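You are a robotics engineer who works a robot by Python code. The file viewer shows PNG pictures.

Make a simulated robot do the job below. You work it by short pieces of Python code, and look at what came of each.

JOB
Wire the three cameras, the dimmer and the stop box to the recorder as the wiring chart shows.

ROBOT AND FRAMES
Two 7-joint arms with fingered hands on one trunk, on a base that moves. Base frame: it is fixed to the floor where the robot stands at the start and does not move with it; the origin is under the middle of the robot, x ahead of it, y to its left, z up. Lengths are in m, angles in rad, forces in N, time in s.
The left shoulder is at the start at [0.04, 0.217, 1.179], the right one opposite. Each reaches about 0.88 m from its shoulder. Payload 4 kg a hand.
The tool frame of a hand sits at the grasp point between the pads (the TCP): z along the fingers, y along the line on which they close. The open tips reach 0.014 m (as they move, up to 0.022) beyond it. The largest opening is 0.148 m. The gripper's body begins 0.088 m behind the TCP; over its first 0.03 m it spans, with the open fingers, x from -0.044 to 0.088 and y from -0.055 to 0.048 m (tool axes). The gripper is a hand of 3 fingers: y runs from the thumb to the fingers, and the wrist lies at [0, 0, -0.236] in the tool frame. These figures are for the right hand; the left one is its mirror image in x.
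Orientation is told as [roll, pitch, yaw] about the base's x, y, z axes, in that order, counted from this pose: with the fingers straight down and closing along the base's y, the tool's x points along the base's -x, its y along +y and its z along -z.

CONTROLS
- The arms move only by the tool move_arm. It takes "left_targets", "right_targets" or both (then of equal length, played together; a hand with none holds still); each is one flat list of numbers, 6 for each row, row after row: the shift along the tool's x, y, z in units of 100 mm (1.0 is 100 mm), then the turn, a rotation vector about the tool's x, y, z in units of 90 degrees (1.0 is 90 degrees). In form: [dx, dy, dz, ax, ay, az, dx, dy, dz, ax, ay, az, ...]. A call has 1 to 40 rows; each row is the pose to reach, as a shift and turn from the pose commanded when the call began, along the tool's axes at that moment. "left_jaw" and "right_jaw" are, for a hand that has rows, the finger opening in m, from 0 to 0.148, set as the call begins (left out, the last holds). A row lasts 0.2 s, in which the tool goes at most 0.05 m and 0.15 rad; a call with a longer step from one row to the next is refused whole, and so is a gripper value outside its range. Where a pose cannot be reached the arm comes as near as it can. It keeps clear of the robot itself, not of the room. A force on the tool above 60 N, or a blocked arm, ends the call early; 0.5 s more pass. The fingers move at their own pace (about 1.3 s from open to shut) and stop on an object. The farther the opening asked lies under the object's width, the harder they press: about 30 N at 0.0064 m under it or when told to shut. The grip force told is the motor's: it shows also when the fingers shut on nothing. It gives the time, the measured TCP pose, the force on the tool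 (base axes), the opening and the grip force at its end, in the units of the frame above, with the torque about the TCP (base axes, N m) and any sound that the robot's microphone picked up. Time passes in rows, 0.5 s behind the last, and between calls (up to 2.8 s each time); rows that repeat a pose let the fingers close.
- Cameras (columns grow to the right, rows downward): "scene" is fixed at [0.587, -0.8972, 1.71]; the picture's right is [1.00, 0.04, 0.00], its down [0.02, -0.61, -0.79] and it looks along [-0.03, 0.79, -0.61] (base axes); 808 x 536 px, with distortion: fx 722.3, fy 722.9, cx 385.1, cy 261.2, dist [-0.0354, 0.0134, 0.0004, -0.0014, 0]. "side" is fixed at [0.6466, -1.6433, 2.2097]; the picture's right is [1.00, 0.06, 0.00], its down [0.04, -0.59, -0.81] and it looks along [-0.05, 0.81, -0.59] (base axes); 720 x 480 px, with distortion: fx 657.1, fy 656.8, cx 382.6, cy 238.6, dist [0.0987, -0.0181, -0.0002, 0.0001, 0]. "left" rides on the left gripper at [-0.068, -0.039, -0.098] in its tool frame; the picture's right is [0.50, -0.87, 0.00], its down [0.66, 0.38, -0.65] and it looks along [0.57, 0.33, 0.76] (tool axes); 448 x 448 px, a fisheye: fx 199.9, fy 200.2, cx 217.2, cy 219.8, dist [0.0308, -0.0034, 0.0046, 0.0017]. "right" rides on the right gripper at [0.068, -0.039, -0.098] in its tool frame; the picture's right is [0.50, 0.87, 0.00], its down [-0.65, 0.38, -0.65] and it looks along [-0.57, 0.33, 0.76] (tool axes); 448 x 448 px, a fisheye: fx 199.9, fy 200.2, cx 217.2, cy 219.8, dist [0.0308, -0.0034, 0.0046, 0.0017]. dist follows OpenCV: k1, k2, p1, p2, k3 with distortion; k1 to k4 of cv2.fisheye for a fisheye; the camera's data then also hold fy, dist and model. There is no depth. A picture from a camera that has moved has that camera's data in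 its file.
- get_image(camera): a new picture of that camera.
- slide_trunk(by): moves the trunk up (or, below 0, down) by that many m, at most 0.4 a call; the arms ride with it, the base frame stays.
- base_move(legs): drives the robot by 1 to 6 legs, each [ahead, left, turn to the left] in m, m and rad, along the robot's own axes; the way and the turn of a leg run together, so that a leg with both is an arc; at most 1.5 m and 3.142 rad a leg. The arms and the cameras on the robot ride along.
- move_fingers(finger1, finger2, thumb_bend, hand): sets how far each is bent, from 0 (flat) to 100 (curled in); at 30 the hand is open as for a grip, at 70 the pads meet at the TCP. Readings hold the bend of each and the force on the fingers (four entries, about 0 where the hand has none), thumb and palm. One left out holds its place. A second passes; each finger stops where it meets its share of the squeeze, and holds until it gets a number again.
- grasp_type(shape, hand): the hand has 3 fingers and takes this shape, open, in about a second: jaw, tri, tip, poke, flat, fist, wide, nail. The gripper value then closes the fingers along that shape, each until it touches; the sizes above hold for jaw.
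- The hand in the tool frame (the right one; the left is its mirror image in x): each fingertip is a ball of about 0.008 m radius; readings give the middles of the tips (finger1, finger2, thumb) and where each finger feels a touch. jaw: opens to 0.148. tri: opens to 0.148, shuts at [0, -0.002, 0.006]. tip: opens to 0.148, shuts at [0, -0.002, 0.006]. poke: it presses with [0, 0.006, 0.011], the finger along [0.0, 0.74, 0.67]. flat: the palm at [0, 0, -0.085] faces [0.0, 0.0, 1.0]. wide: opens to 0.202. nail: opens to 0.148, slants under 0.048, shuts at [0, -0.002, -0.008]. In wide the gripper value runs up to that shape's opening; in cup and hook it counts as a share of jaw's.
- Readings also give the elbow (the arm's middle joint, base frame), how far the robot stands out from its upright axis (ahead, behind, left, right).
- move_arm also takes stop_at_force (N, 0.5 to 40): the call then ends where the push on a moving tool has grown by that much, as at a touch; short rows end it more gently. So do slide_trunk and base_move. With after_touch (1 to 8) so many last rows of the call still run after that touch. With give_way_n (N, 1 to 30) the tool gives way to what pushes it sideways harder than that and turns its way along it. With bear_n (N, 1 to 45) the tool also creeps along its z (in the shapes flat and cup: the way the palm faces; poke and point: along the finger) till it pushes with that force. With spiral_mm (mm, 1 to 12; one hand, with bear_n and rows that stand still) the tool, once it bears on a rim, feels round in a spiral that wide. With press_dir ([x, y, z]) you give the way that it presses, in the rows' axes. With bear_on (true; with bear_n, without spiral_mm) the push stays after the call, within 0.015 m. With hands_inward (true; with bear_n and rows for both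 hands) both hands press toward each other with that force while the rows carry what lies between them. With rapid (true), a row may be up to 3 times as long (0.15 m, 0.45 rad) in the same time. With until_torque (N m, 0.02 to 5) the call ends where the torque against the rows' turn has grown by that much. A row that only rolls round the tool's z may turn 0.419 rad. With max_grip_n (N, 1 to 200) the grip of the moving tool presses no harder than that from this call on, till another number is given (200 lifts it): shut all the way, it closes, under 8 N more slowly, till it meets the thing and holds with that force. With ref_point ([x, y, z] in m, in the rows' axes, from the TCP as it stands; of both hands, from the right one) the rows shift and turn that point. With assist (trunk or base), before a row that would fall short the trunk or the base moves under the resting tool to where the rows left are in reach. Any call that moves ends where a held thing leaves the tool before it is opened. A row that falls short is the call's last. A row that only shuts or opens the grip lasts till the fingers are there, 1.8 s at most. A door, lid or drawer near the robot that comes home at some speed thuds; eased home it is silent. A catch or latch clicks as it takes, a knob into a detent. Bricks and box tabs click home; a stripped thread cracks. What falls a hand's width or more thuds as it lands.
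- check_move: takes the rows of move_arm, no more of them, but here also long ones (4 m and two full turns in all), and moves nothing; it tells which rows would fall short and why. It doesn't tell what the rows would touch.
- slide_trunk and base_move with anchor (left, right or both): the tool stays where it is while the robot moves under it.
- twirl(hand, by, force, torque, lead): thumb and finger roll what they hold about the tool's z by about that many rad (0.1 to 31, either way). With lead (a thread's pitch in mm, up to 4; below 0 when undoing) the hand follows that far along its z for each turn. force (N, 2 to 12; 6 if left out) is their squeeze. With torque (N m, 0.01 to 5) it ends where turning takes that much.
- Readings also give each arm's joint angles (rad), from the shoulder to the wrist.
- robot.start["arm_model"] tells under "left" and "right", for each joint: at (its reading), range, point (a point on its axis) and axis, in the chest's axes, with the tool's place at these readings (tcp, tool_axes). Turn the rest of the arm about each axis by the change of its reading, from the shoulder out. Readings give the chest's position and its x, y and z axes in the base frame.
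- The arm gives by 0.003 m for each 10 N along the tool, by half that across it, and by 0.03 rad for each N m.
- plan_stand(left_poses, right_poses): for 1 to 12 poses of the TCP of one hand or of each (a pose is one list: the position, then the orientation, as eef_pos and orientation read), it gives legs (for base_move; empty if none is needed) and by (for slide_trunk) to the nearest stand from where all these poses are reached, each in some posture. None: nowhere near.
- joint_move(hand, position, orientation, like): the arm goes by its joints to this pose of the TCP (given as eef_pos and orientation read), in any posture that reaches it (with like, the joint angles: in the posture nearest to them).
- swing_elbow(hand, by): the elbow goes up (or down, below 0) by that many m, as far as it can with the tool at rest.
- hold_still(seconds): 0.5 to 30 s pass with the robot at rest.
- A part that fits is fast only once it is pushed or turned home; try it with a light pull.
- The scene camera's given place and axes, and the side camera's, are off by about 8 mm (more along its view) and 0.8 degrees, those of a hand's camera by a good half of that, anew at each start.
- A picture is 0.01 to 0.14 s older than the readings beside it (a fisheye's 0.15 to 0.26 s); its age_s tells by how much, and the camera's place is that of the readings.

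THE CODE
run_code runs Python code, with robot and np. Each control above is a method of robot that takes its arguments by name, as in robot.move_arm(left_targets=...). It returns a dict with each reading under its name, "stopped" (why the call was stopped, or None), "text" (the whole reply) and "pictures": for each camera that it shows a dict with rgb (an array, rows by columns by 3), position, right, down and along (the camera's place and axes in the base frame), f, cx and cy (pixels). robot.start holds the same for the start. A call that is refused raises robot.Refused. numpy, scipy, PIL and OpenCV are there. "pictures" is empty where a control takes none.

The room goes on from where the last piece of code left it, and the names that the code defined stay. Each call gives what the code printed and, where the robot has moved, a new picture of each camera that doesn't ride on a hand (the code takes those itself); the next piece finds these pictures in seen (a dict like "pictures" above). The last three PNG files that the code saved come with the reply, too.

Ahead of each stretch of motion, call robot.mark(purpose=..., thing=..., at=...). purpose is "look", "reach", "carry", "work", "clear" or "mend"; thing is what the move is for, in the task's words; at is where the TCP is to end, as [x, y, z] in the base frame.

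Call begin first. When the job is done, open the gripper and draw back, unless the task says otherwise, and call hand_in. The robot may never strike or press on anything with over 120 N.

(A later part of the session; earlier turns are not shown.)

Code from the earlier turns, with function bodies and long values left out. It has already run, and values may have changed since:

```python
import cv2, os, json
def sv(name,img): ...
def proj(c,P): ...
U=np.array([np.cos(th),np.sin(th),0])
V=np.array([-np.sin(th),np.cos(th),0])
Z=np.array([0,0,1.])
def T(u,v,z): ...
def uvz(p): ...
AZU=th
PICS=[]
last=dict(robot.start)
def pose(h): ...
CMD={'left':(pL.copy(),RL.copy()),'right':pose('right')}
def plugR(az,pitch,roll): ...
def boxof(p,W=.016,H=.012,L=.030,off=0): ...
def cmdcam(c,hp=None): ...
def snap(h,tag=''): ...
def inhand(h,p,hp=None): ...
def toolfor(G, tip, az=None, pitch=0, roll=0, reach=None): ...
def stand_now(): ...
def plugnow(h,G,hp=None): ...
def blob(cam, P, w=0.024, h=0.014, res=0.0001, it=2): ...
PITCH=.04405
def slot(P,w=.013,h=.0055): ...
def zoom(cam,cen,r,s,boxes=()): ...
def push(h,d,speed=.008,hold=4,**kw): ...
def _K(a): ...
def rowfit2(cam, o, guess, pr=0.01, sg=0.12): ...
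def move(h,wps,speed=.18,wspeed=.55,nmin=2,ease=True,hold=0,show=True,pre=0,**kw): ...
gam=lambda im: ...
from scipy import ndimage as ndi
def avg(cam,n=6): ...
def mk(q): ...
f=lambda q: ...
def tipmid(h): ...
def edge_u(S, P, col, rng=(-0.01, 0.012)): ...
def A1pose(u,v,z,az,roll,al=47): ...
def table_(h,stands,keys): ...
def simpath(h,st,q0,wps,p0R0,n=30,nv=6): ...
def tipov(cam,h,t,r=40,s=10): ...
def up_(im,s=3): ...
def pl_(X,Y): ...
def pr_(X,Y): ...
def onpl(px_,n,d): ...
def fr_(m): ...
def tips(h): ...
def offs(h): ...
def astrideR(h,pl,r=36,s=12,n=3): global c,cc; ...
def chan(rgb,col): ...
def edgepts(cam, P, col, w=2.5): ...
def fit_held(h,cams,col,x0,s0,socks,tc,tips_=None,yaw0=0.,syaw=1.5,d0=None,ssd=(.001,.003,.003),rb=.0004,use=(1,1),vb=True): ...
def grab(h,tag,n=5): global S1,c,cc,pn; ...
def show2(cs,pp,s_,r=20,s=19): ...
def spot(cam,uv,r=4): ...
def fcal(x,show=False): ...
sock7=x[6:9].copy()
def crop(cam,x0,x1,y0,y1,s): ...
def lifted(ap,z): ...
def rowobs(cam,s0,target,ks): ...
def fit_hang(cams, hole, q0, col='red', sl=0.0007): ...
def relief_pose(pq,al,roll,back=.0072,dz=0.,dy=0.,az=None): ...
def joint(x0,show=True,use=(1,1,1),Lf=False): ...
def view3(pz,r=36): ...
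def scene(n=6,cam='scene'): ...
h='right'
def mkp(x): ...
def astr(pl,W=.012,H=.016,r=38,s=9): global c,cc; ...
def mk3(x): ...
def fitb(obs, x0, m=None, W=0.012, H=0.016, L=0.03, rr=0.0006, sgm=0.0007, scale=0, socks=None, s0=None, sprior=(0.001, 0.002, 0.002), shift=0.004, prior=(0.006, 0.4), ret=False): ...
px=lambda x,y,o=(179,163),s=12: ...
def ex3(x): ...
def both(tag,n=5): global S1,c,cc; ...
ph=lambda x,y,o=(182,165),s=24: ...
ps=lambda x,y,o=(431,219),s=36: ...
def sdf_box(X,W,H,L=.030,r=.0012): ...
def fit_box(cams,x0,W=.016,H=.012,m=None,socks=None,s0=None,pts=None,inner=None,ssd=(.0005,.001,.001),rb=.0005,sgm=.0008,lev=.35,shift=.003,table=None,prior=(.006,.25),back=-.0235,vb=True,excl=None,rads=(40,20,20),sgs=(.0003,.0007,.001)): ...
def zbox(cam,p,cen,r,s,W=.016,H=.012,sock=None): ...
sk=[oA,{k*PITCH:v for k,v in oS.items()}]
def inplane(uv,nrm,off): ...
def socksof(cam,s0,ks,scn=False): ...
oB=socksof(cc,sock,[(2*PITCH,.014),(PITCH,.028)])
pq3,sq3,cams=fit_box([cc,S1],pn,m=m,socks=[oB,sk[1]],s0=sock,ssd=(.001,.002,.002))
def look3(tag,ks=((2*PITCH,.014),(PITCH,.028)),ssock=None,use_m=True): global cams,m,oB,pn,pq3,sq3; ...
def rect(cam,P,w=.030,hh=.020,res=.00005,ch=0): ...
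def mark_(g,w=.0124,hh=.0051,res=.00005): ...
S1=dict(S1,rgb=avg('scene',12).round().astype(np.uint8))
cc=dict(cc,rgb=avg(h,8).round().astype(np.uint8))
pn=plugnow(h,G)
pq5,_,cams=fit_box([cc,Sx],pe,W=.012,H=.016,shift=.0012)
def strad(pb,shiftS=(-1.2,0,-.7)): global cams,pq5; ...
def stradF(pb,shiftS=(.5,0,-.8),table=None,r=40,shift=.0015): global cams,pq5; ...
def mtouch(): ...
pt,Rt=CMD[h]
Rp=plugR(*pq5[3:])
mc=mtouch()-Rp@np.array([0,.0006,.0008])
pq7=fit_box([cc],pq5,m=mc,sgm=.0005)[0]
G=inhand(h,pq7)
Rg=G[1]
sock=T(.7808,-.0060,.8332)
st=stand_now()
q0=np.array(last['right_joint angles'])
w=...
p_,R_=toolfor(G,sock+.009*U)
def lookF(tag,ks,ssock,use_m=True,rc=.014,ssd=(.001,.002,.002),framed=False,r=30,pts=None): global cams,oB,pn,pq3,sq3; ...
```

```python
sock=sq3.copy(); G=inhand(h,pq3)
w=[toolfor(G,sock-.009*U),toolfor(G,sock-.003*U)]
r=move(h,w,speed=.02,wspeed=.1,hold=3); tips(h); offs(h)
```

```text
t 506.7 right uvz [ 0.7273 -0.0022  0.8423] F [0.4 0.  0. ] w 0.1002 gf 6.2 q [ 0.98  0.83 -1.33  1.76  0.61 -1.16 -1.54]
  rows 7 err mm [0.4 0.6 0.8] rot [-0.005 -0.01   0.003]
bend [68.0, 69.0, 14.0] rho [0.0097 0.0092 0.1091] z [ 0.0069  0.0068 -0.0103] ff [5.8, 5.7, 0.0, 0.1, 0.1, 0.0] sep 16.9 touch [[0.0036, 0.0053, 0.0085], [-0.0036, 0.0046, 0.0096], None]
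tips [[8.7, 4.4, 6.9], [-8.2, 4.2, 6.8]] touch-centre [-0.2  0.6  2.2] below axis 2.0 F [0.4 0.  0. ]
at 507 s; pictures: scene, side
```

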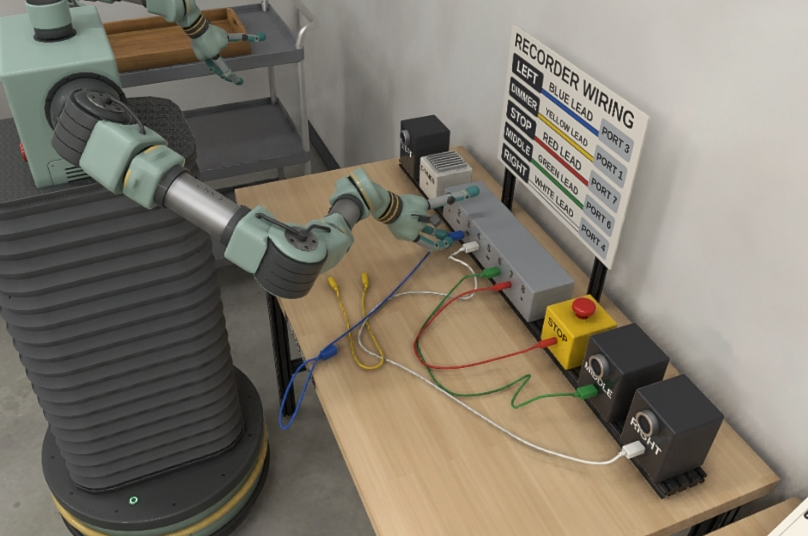

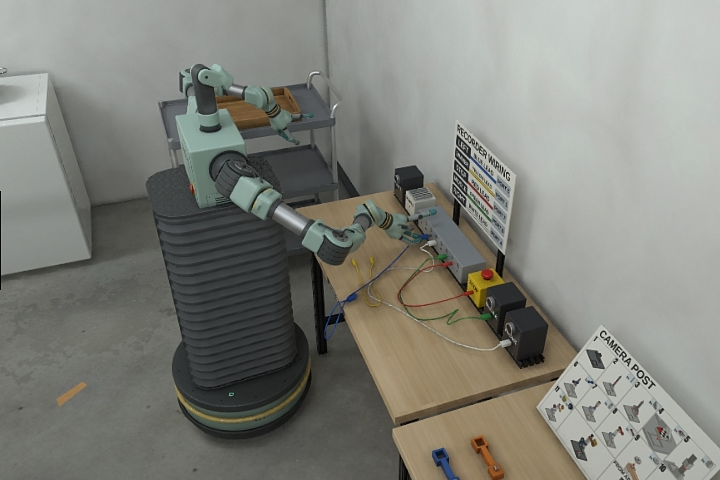

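```python
KS3=[(2*PITCH,.014),(PITCH,.028),(-2*PITCH,.028)]
lookF('p3 3',KS3,sk[1],rc=.008,r=20)
def rectv(cams,P):
    c0=dict(cams[0],rgb=avg(h,12)); c1=dict(cams[1],rgb=avg('scene',12))
    sv('b.png',np.hstack([mark_(rect(c0,P,ch=0)),mark_(rect(c1,P,ch=0))]))
rectv(cams,sq3)
```

```text
0.088 [155.57 233.48] [-0.  -0.6  1.3] [0.0063 0.0059]
0.044 [169.55 203.98] [ 0.  -0.7  0.9] [0.0126 0.0055]
-0.088 [249.87  62.14] [-0.  -1.  -0.2] [0.0128 0.0052]
centre [ 0.7539 -0.0022  0.8317] az 0.5 pitch -0.6 roll 1.0 sd [1.4 1.7 2.4] bias [0.14 0.13] pts [153, 60] rms 0.36 pinch [-23.1  -0.8  -0.7] shift [-0.1 -1.  -1.6]
  tip-sock [-2.2  1.3 -1.6] sd [0.8 1.  1.2] sock [ 0.7801 -0.0033  0.833 ]
crop origin 174 151 scale 16 size 640 
crop origin 454 223 scale 32 size 640 
crop origin 174 151 scale 16 size 640 
crop origin 454 223 scale 32 size 640
at 507 s; pictures: a.png, b.png
```

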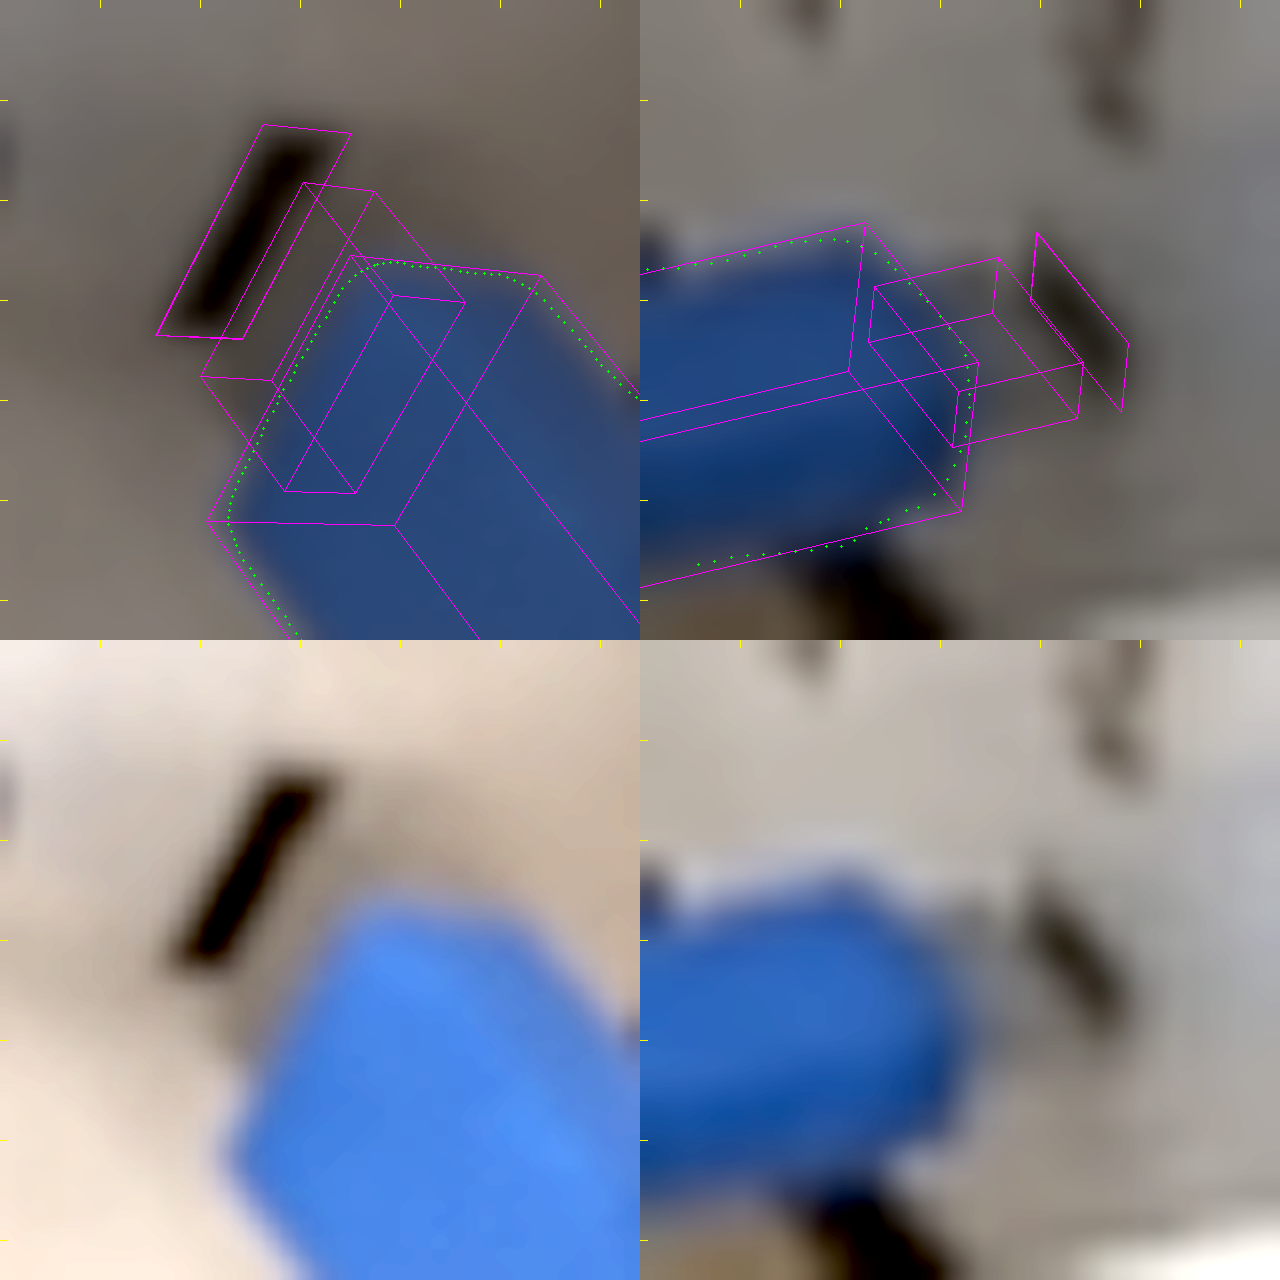

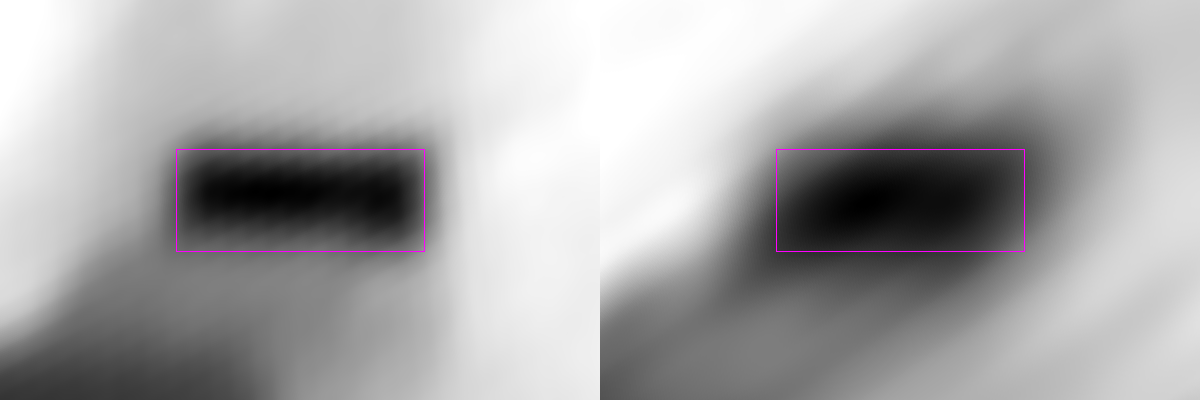

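```python
cL=cmdcam(snap('left'),hp=pose('left')); cL=dict(cL,rgb=avg('left',16).round().astype(np.uint8))
pw=np.r_[sq3-PITCH*V-.015*U,AZU,0,0]
sv('a.png',np.hstack([gam(zoom(cL,sq3-.02*U,16,20,[boxof(pq3),boxof(pw),slot(sq3)])),gam(zoom(cL,sq3-.02*U,16,20))]))
sv('b.png',cv2.resize(cL['rgb'],None,fx=2,fy=2))
print(uvz(cL['position']))
```

```text
crop origin 280 291 scale 20 size 640 
crop origin 280 291 scale 20 size 640 
[0.432  0.7782 1.0345]
at 507 s; pictures: a.png, b.png
```

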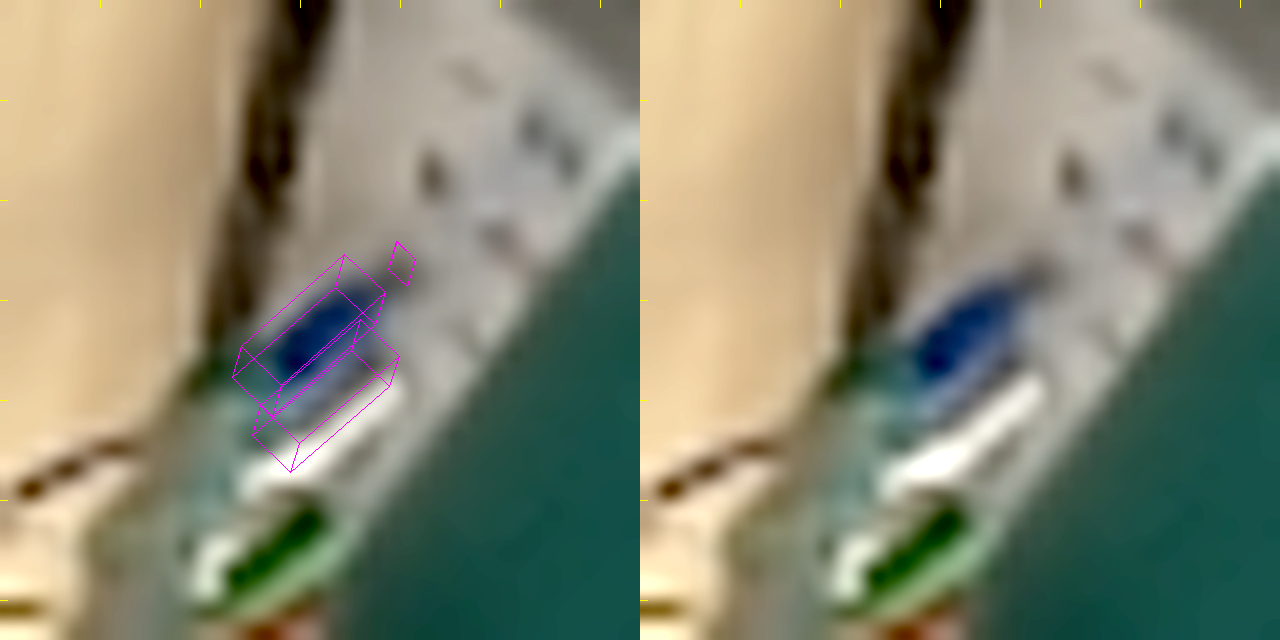

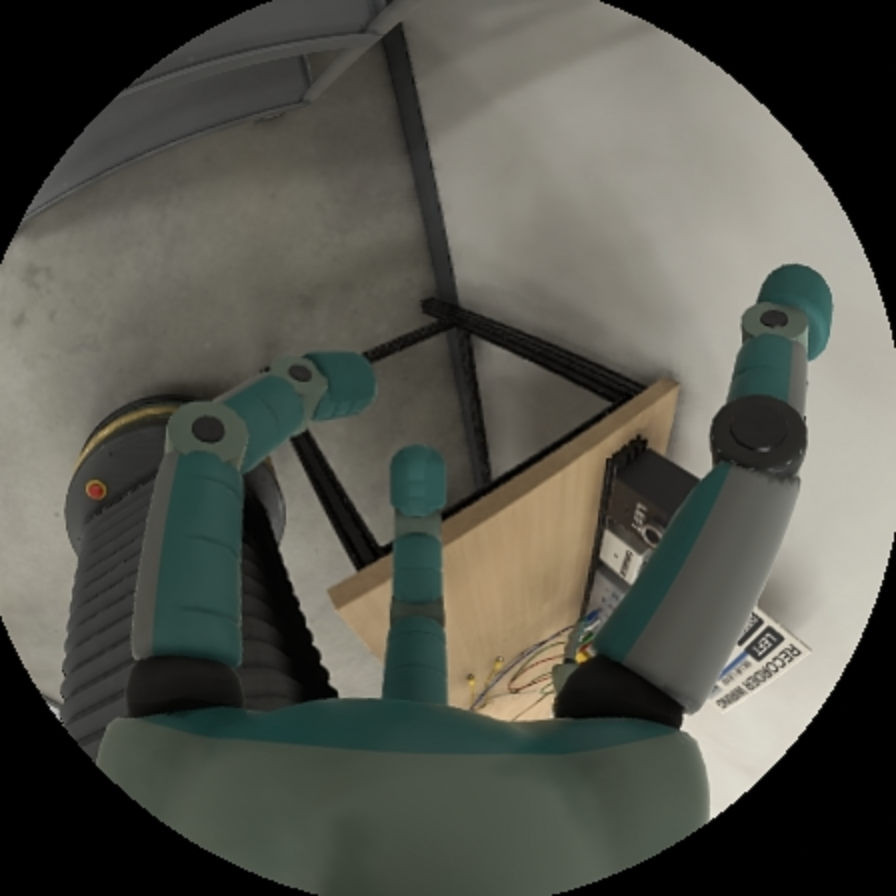

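```python
img=avg('left',24)
def prof(cam,P,us=np.linspace(-.008,.008,7),zs=np.linspace(-.02,.02,81),ch=0):
    Q=np.array([[P+u_*U+z_*Z for u_ in us] for z_ in zs]); uv=proj(cam,Q.reshape(-1,3)); return zs,ndi.map_coordinates(img[...,ch],[uv[:,1],uv[:,0]],order=3).reshape(len(zs),-1).mean(1)
def dip(cam,P):
    zs,g=prof(cam,P); k=np.argmin(g); w=np.abs(zs-zs[k])<.005; a=np.polyfit(zs[w],g[w],2); return -a[1]/2/a[0]*1e3,g[::5].round(0)
print('green',dip(cL,sq3-3*PITCH*V-.015*U+.008*V)); print('blue',dip(cL,pq3[:3]+.008*V))
for k in(1,):
    P=sq3+k*PITCH*V; print('port2',spot(dict(cL,rgb=img),proj(cL,P)[0]+[0,.5],r=2)-proj(cL,P)[0])
print('px per mm z',proj(cL,sq3+.001*Z)[0]-proj(cL,sq3)[0],'u',proj(cL,sq3+.001*U)[0]-proj(cL,sq3)[0],'v',proj(cL,sq3+.001*V)[0]-proj(cL,sq3)[0])
```

```text
green (np.float64(1.7463942401642154), array([ 77.,  95., 112., 109.,  96.,  92.,  79.,  52.,  29.,  24.,  41.,  71.,  89.,  76.,  56.,  50.,  50.], dtype=float32))
blue (np.float64(3.293295844971001), array([ 51.,  54.,  61.,  68.,  78.,  91.,  87.,  58.,  31.,  24.,  26.,  37.,  56.,  64.,  62.,  77., 113.], dtype=float32))
port2 [0.414  0.6623]
px per mm z [0.1672 0.1557] u [ 0.1677 -0.1475] v [ 0.0317 -0.106 ]
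at 507 s; pictures: none, as the robot has not moved
```

```python
sock=sq3.copy(); G=inhand(h,pq3); p0,R0c=CMD[h]
robot.mark(purpose='work',thing='blue lead plug into port 3',at=[float(a) for a in p0+T(.014,0,0)])
r=move(h,[(p0+T(.0012,-.0012,.001),R0c),(p0+T(.0038,-.00125,.001),R0c)],speed=.005,ease=False,hold=4); tips(h); offs(h); tipmid(h)
```

```text
t 508.6 right uvz [ 0.7297 -0.0052  0.8436] F [-2.1 -0.2  0.3] w 0.0996 gf 5.6 q [ 0.99  0.83 -1.33  1.75  0.62 -1.15 -1.55]
  rows 9 err mm [-0.9 -1.2  1.1] rot [-0.004 -0.006  0.002]
bend [69.0, 69.0, 14.0] rho [0.0097 0.0097 0.1091] z [ 0.0069  0.0058 -0.0103] ff [5.8, 5.2, 0.0, 0.0, 0.1, 0.1] sep 17.5 touch [[0.0057, 0.0034, 0.0111], [-0.0045, 0.0044, 0.0099], None]
tips [[8.7, 4.4, 6.9], [-8.8, 4.0, 5.8]] touch-centre [ 0.7 -0.3  4.2] below axis 2.6 F [-2.1 -0.2  0.3]
tipmid [ 0.7322 -0.005   0.8364] rel sock [-47.9  -1.6   3.4] meanF [-1.8 -0.3 -0.2]
at 509 s; pictures: scene, side
```

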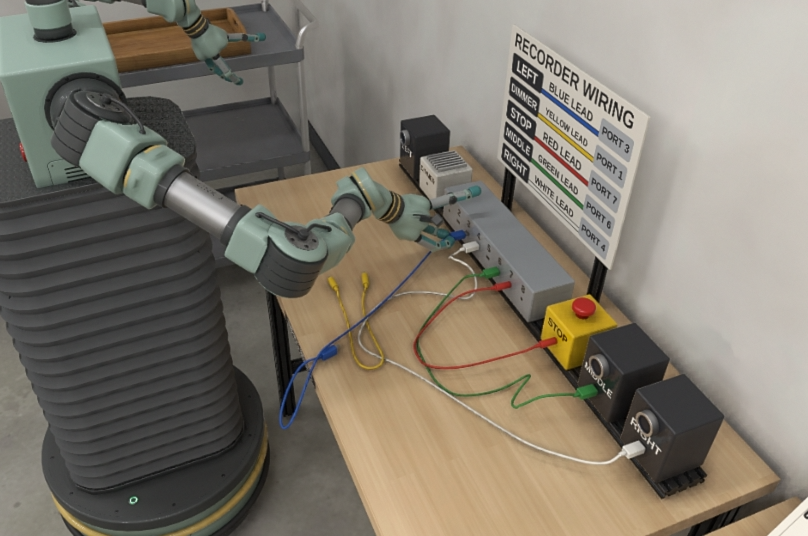

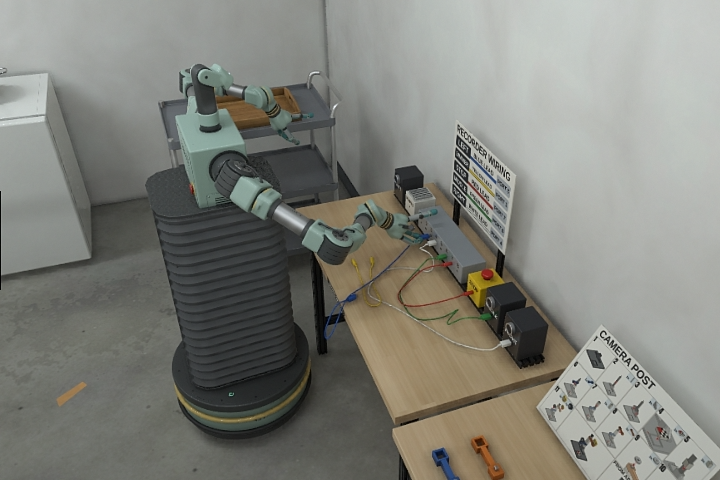

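```python
lookF('p3 0',KS3,sk[1],rc=.008,r=20); rectv(cams,sq3)
```

```text
0.088 [156.97 236.5 ] [ 0.  -1.1  1.8] [0.0063 0.0058]
0.044 [171.05 207.58] [-0.  -0.7  1.4] [0.0124 0.0055]
-0.088 [252.1   66.25] [0.  0.5 0.4] [0.0127 0.0052]
centre [ 0.7576 -0.0029  0.833 ] az 0.0 pitch -1.2 roll 0.9 sd [1.6 1.9 2.4] bias [0.17 0.06] pts [152, 60] rms 0.42 pinch [-21.1  -1.7  -1.3] shift [-0.6 -1.3 -2. ]
  tip-sock [ 0.7 -0.  -0.6] sd [1.  1.1 1.3] sock [ 0.7809 -0.0029  0.8331]
crop origin 176 156 scale 16 size 640 
crop origin 454 223 scale 32 size 640 
crop origin 176 156 scale 16 size 640 
crop origin 454 223 scale 32 size 640
at 509 s; pictures: a.png, b.png
```

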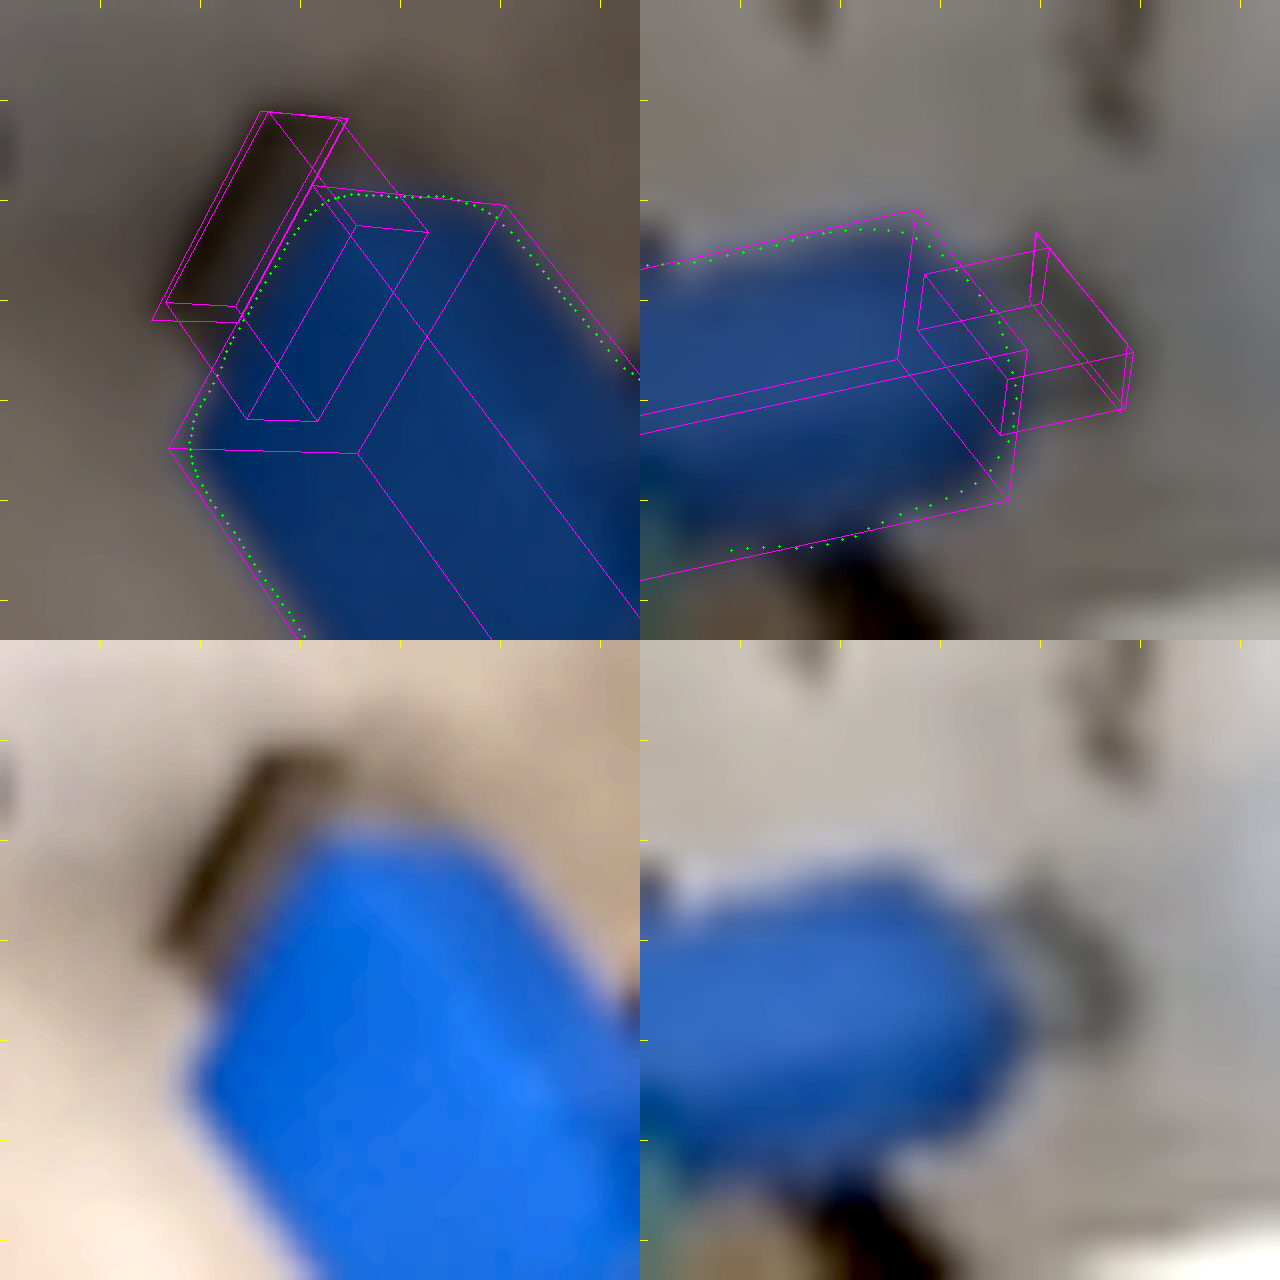

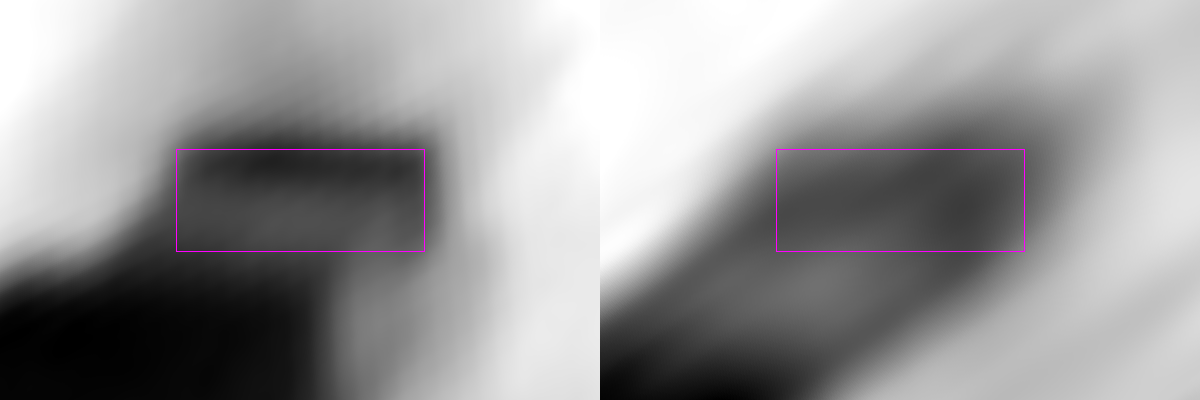

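```python
ims=[]
for i in(79,80,81):
    c_=cmdcam(PICS[i]); s6=sock7+PITCH*V
    o_={}
    for k,w_ in((PITCH,.028),(-PITCH,.014),(-2*PITCH,.014)):
        o_[k]=blob(c_,s6+k*V,w=w_,it=5)[0]
    s6=rowfit2(c_,o_,s6); g=rect(dict(c_,rgb=c_['rgb'].astype(np.float32)),s6,ch=0); ims.append(mark_(g)); print(i,g[100:260:10,250:350].mean(1).round(0),uvz((s6-c_['position'])/np.linalg.norm(s6-c_['position'])).round(2))
    if i==80: print(rect(dict(c_,rgb=c_['rgb'].astype(np.float32)),s6+PITCH*V)[100:260:10,250:350].mean(1).round(0))
c0=dict(cams[0],rgb=avg(h,12)); g=rect(c0,sq3); print('now',g[100:260:10,250:350].mean(1).round(0)); print(rect(c0,sq3+PITCH*V)[100:260:10,250:350].mean(1).round(0)); ims.append(mark_(g))
sv('a.png',np.vstack([np.hstack(ims[:2]),np.hstack(ims[2:])]))
```

```text
socket [ 0.7792 -0.1348  0.8345] dir [ 0.0013 -0.0014] rms 0.15 sd mm [0.13 0.17 0.13]
79 [93. 94. 97. 89. 65. 39. 24. 16. 18. 25. 35. 54. 73. 79. 74. 70.] [ 0.62  0.67 -0.4 ]
socket [ 0.7812 -0.135   0.8351] dir [ 0.0025 -0.0013] rms 0.10 sd mm [0.12 0.16 0.12]
80 [79. 82. 82. 78. 64. 38. 28. 48. 67. 69. 68. 68. 65. 63. 59. 56.] [ 0.6   0.68 -0.41]
[134. 131. 124. 111.  93.  77.  61.  52.  50.  50.  52.  51.  47.  47.  58.  76.]
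socket [ 0.7831 -0.1351  0.8358] dir [ 0.0065 -0.0007] rms 0.27 sd mm [0.11 0.17 0.13]
81 [77. 81. 86. 77. 59. 47. 45. 50. 57. 56. 50. 42. 36. 32. 33. 33.] [ 0.57  0.71 -0.41]
now [68. 66. 61. 56. 50. 44. 42. 42. 44. 47. 50. 52. 52. 52. 51. 50.]
[112. 106.  98.  88.  78.  68.  60.  53.  49.  48.  50.  54.  61.  69.  78.  88.]
at 509 s; pictures: a.png
```

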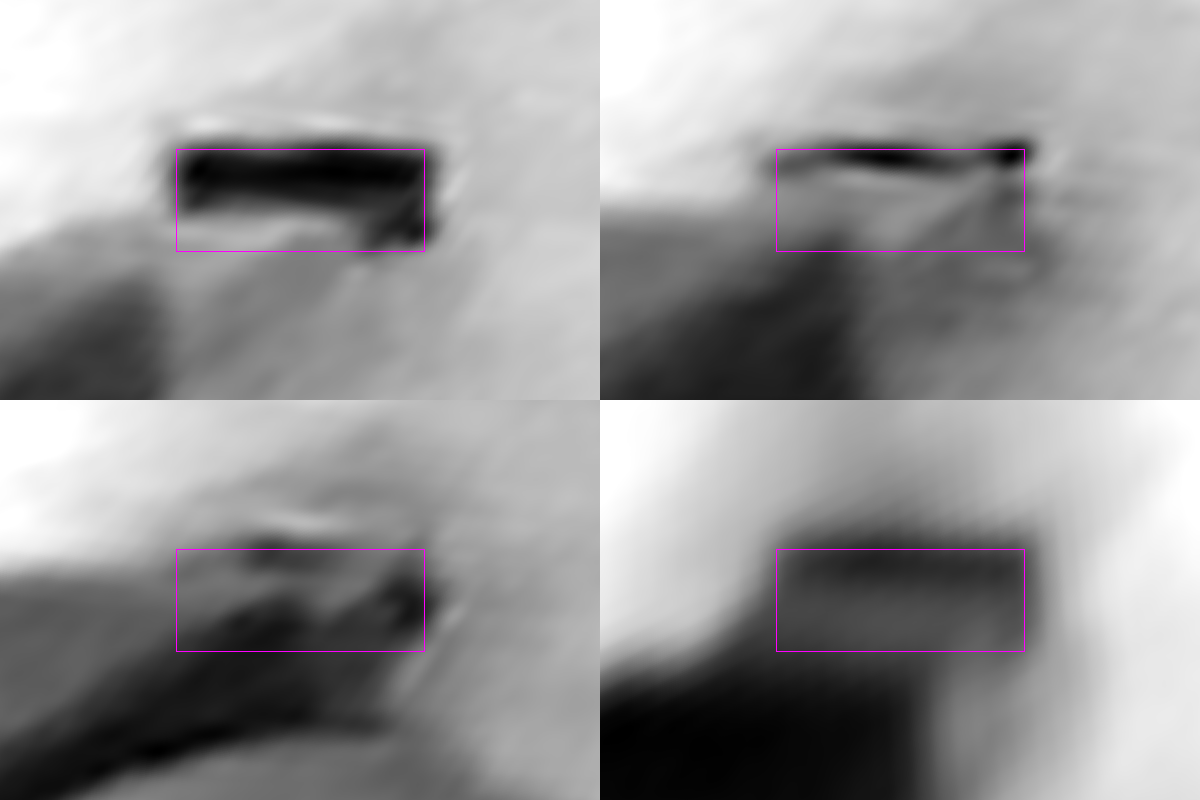

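```python
p0,R0c=CMD[h]
r=move(h,[(p0+T(-.0013,0,0),R0c),(p0+T(-.0013,-.0001,.0009),R0c),(p0+T(.0008,-.0001,.0009),R0c)],speed=.004,ease=False,hold=4); tips(h); offs(h); tipmid(h)
```

```text
t 510.9 right uvz [ 0.7311 -0.0045  0.8437] F [-2.8 -0.2 -0.7] w 0.1004 gf 6.5 q [ 0.99  0.83 -1.33  1.75  0.62 -1.15 -1.56]
  rows 10 err mm [-0.3 -0.4  0.3] rot [-0.004 -0.006  0.002]
bend [69.0, 69.0, 14.0] rho [0.0101 0.0103 0.1091] z [ 0.0074  0.008  -0.0103] ff [7.5, 5.8, 0.1, 0.1, 0.1, 0.1] sep 18.0 touch [[0.0048, 0.0039, 0.0112], [-0.0051, 0.0035, 0.0101], None]
tips [[9.0, 4.6, 7.4], [-9.0, 5.0, 8.0]] touch-centre [-0.2 -1.1  2.9] below axis 1.2 F [-2.8 -0.2 -0.7]
tipmid [ 0.7342 -0.0043  0.8352] rel sock [-45.9  -0.9   2.2] meanF [-2.6 -0.4 -0.1]
at 511 s; pictures: scene, side
```

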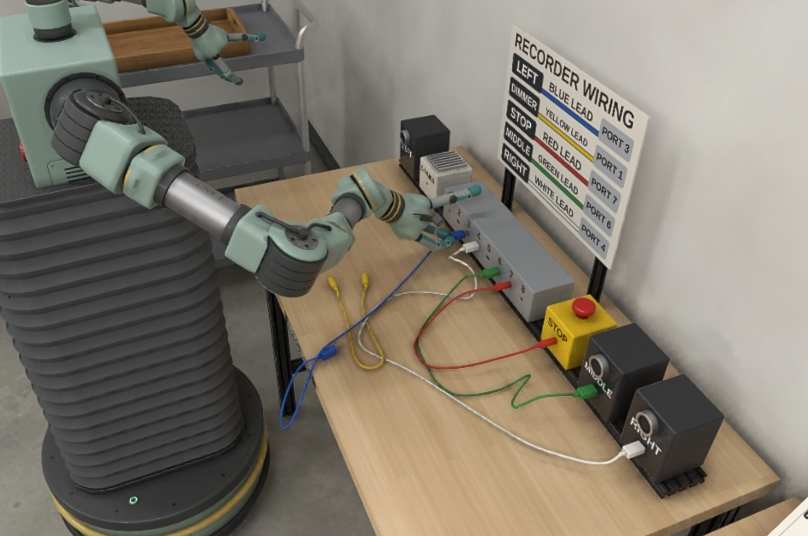

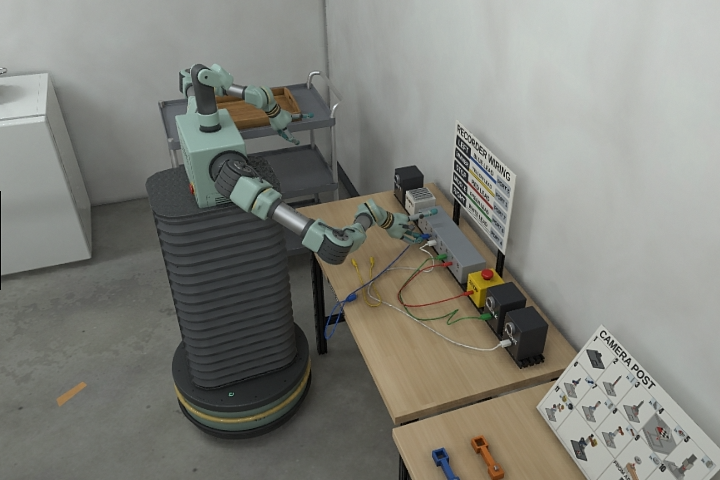

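```python
lookF('p3 0b',KS3,sk[1],rc=.008,r=20,use_m=False); rectv(cams,sq3)
c0=dict(cams[0],rgb=avg(h,12)); g=rect(c0,sq3); print('now',g[100:260:10,250:350].mean(1).round(0))
```

```text
0.088 [158.15 236.73] [-0.  -1.6  1.7] [0.0063 0.0057]
0.044 [172.46 207.86] [ 0.  -1.1  1.3] [0.0124 0.0055]
-0.088 [253.87  67.13] [0.  0.2 0.3] [0.0126 0.0052]
centre [ 0.7574 -0.0042  0.8347] az 1.2 pitch -4.1 roll 0.6 sd [1.9 2.1 2.3] bias [0.   0.06] pts [151, 59] rms 0.33 pinch None shift [-0.7 -1.3 -2. ]
  tip-sock [ 0.3 -0.6 -0.1] sd [1.1 1.2 1.4] sock [ 0.781  -0.0031  0.833 ]
crop origin 177 156 scale 16 size 640 
crop origin 454 223 scale 32 size 640 
crop origin 177 156 scale 16 size 640 
crop origin 454 223 scale 32 size 640 
now [68. 66. 64. 59. 54. 49. 46. 45. 45. 45. 46. 47. 47. 47. 46. 44.]
at 511 s; pictures: a.png, b.png
```

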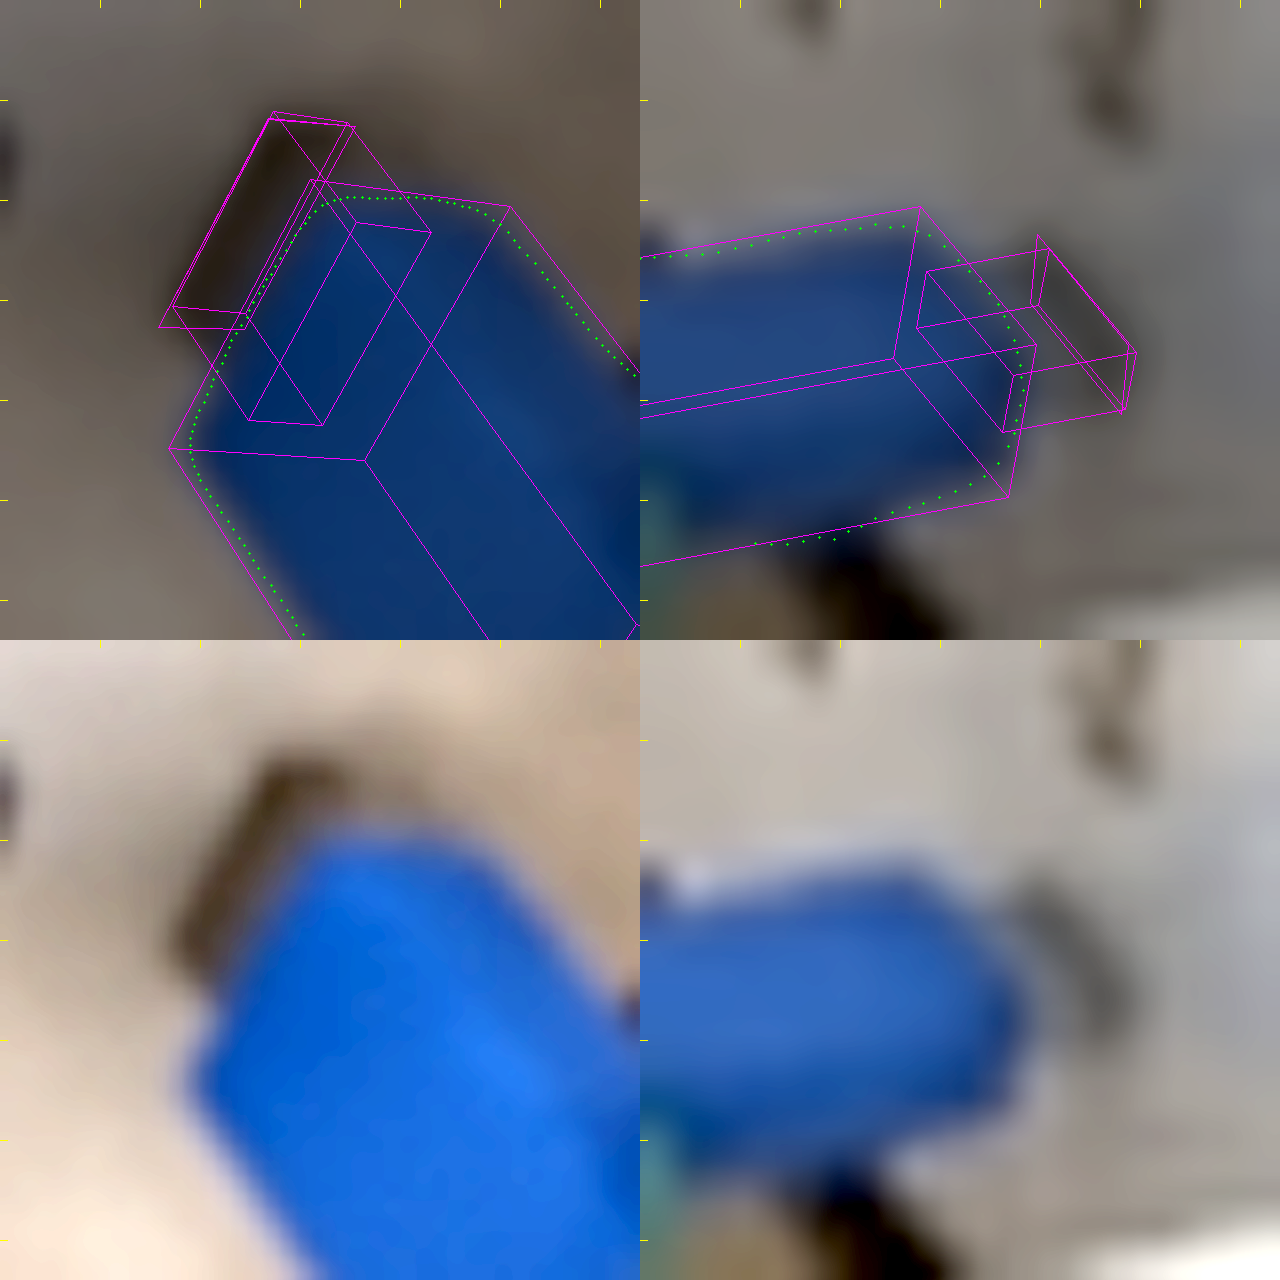

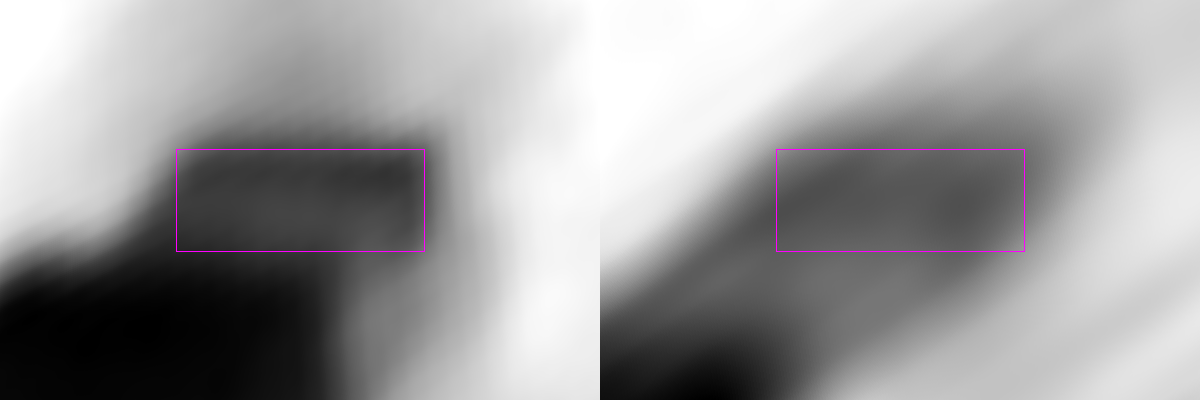

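```python
r=push(h,[6.5,0,1.2],speed=.007); offs(h); tipmid(h)
```

```text
t 512.8 right uvz [ 0.7347 -0.0057  0.845 ] F [-8.2 -0.1  0.4] w 0.102 gf 8.8 q [ 1.    0.83 -1.33  1.73  0.64 -1.14 -1.57]
  rows 9 err mm [-3.3 -1.6  0.4] rot [-0.007 -0.003  0.002]
bend [68.0, 68.0, 14.0] rho [0.0115 0.0117 0.1091] z [ 0.0074  0.0065 -0.0103] ff [9.0, 8.4, 0.0, 0.0, 0.1, 0.0] sep 18.1 touch [[0.0059, 0.006, 0.0115], [-0.0049, 0.0063, 0.0118], None]
torque [0.007 0.117 0.01 ] [[0.009, 0.0072, 0.0074], [-0.0091, 0.0073, 0.0065], [0.0001, -0.1091, -0.0103]]
tips [[9.0, 7.2, 7.4], [-9.1, 7.3, 6.5]] touch-centre [ 0.6 -1.1  4.7] below axis 2.5 F [-8.2 -0.1  0.4]
tipmid [ 0.7356 -0.0054  0.835 ] rel sock [-44.5  -2.1   2. ] meanF [-8.5 -0.2 -0.3]
at 513 s; pictures: scene, side
```

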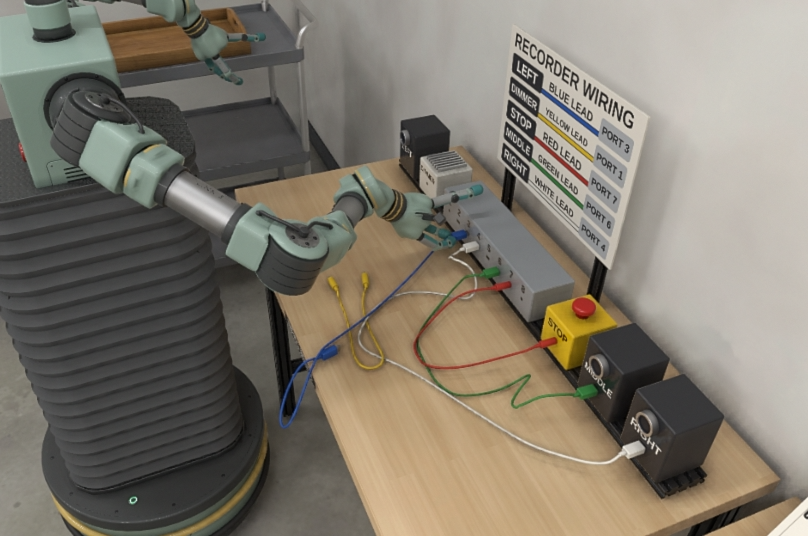

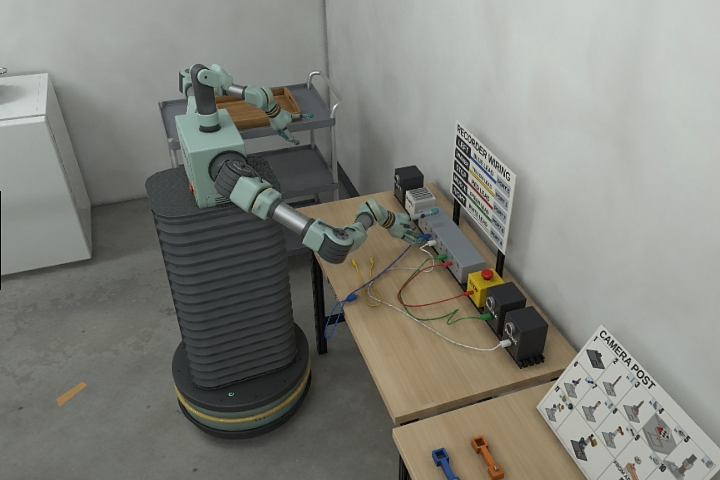

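```python
G=inhand(h,np.r_[pq3[:3]+.003*U,pq3[3:]]); lookF('p3 p1',KS3,sk[1],rc=.016,r=30,use_m=False,ssd=(.004,.003,.004))
```

```text
0.088 [160.13 239.31] [-0.  -6.5  5.3] [0.0062 0.0058]
0.044 [174.68 210.66] [ 0.  -4.7  5. ] [0.012  0.0054]
-0.088 [258.15  69.13] [0.  0.6 4.1] [0.0123 0.005 ]
centre [ 0.7625 -0.0044  0.8345] az 1.5 pitch -1.1 roll -0.9 sd [1.8 2.2 2.5] bias [-0.04  0.11] pts [153, 59] rms 0.33 pinch None shift [-3.3 -1.6 -3.2]
  tip-sock [ 2.6 -0.6  0.4] sd [1.1 1.1 1.4] sock [ 0.7839 -0.0032  0.8337]
crop origin 176 156 scale 11 size 660 
crop origin 445 219 scale 22 size 660 
crop origin 176 156 scale 11 size 660 
crop origin 445 219 scale 22 size 660
at 513 s; pictures: a.png
```

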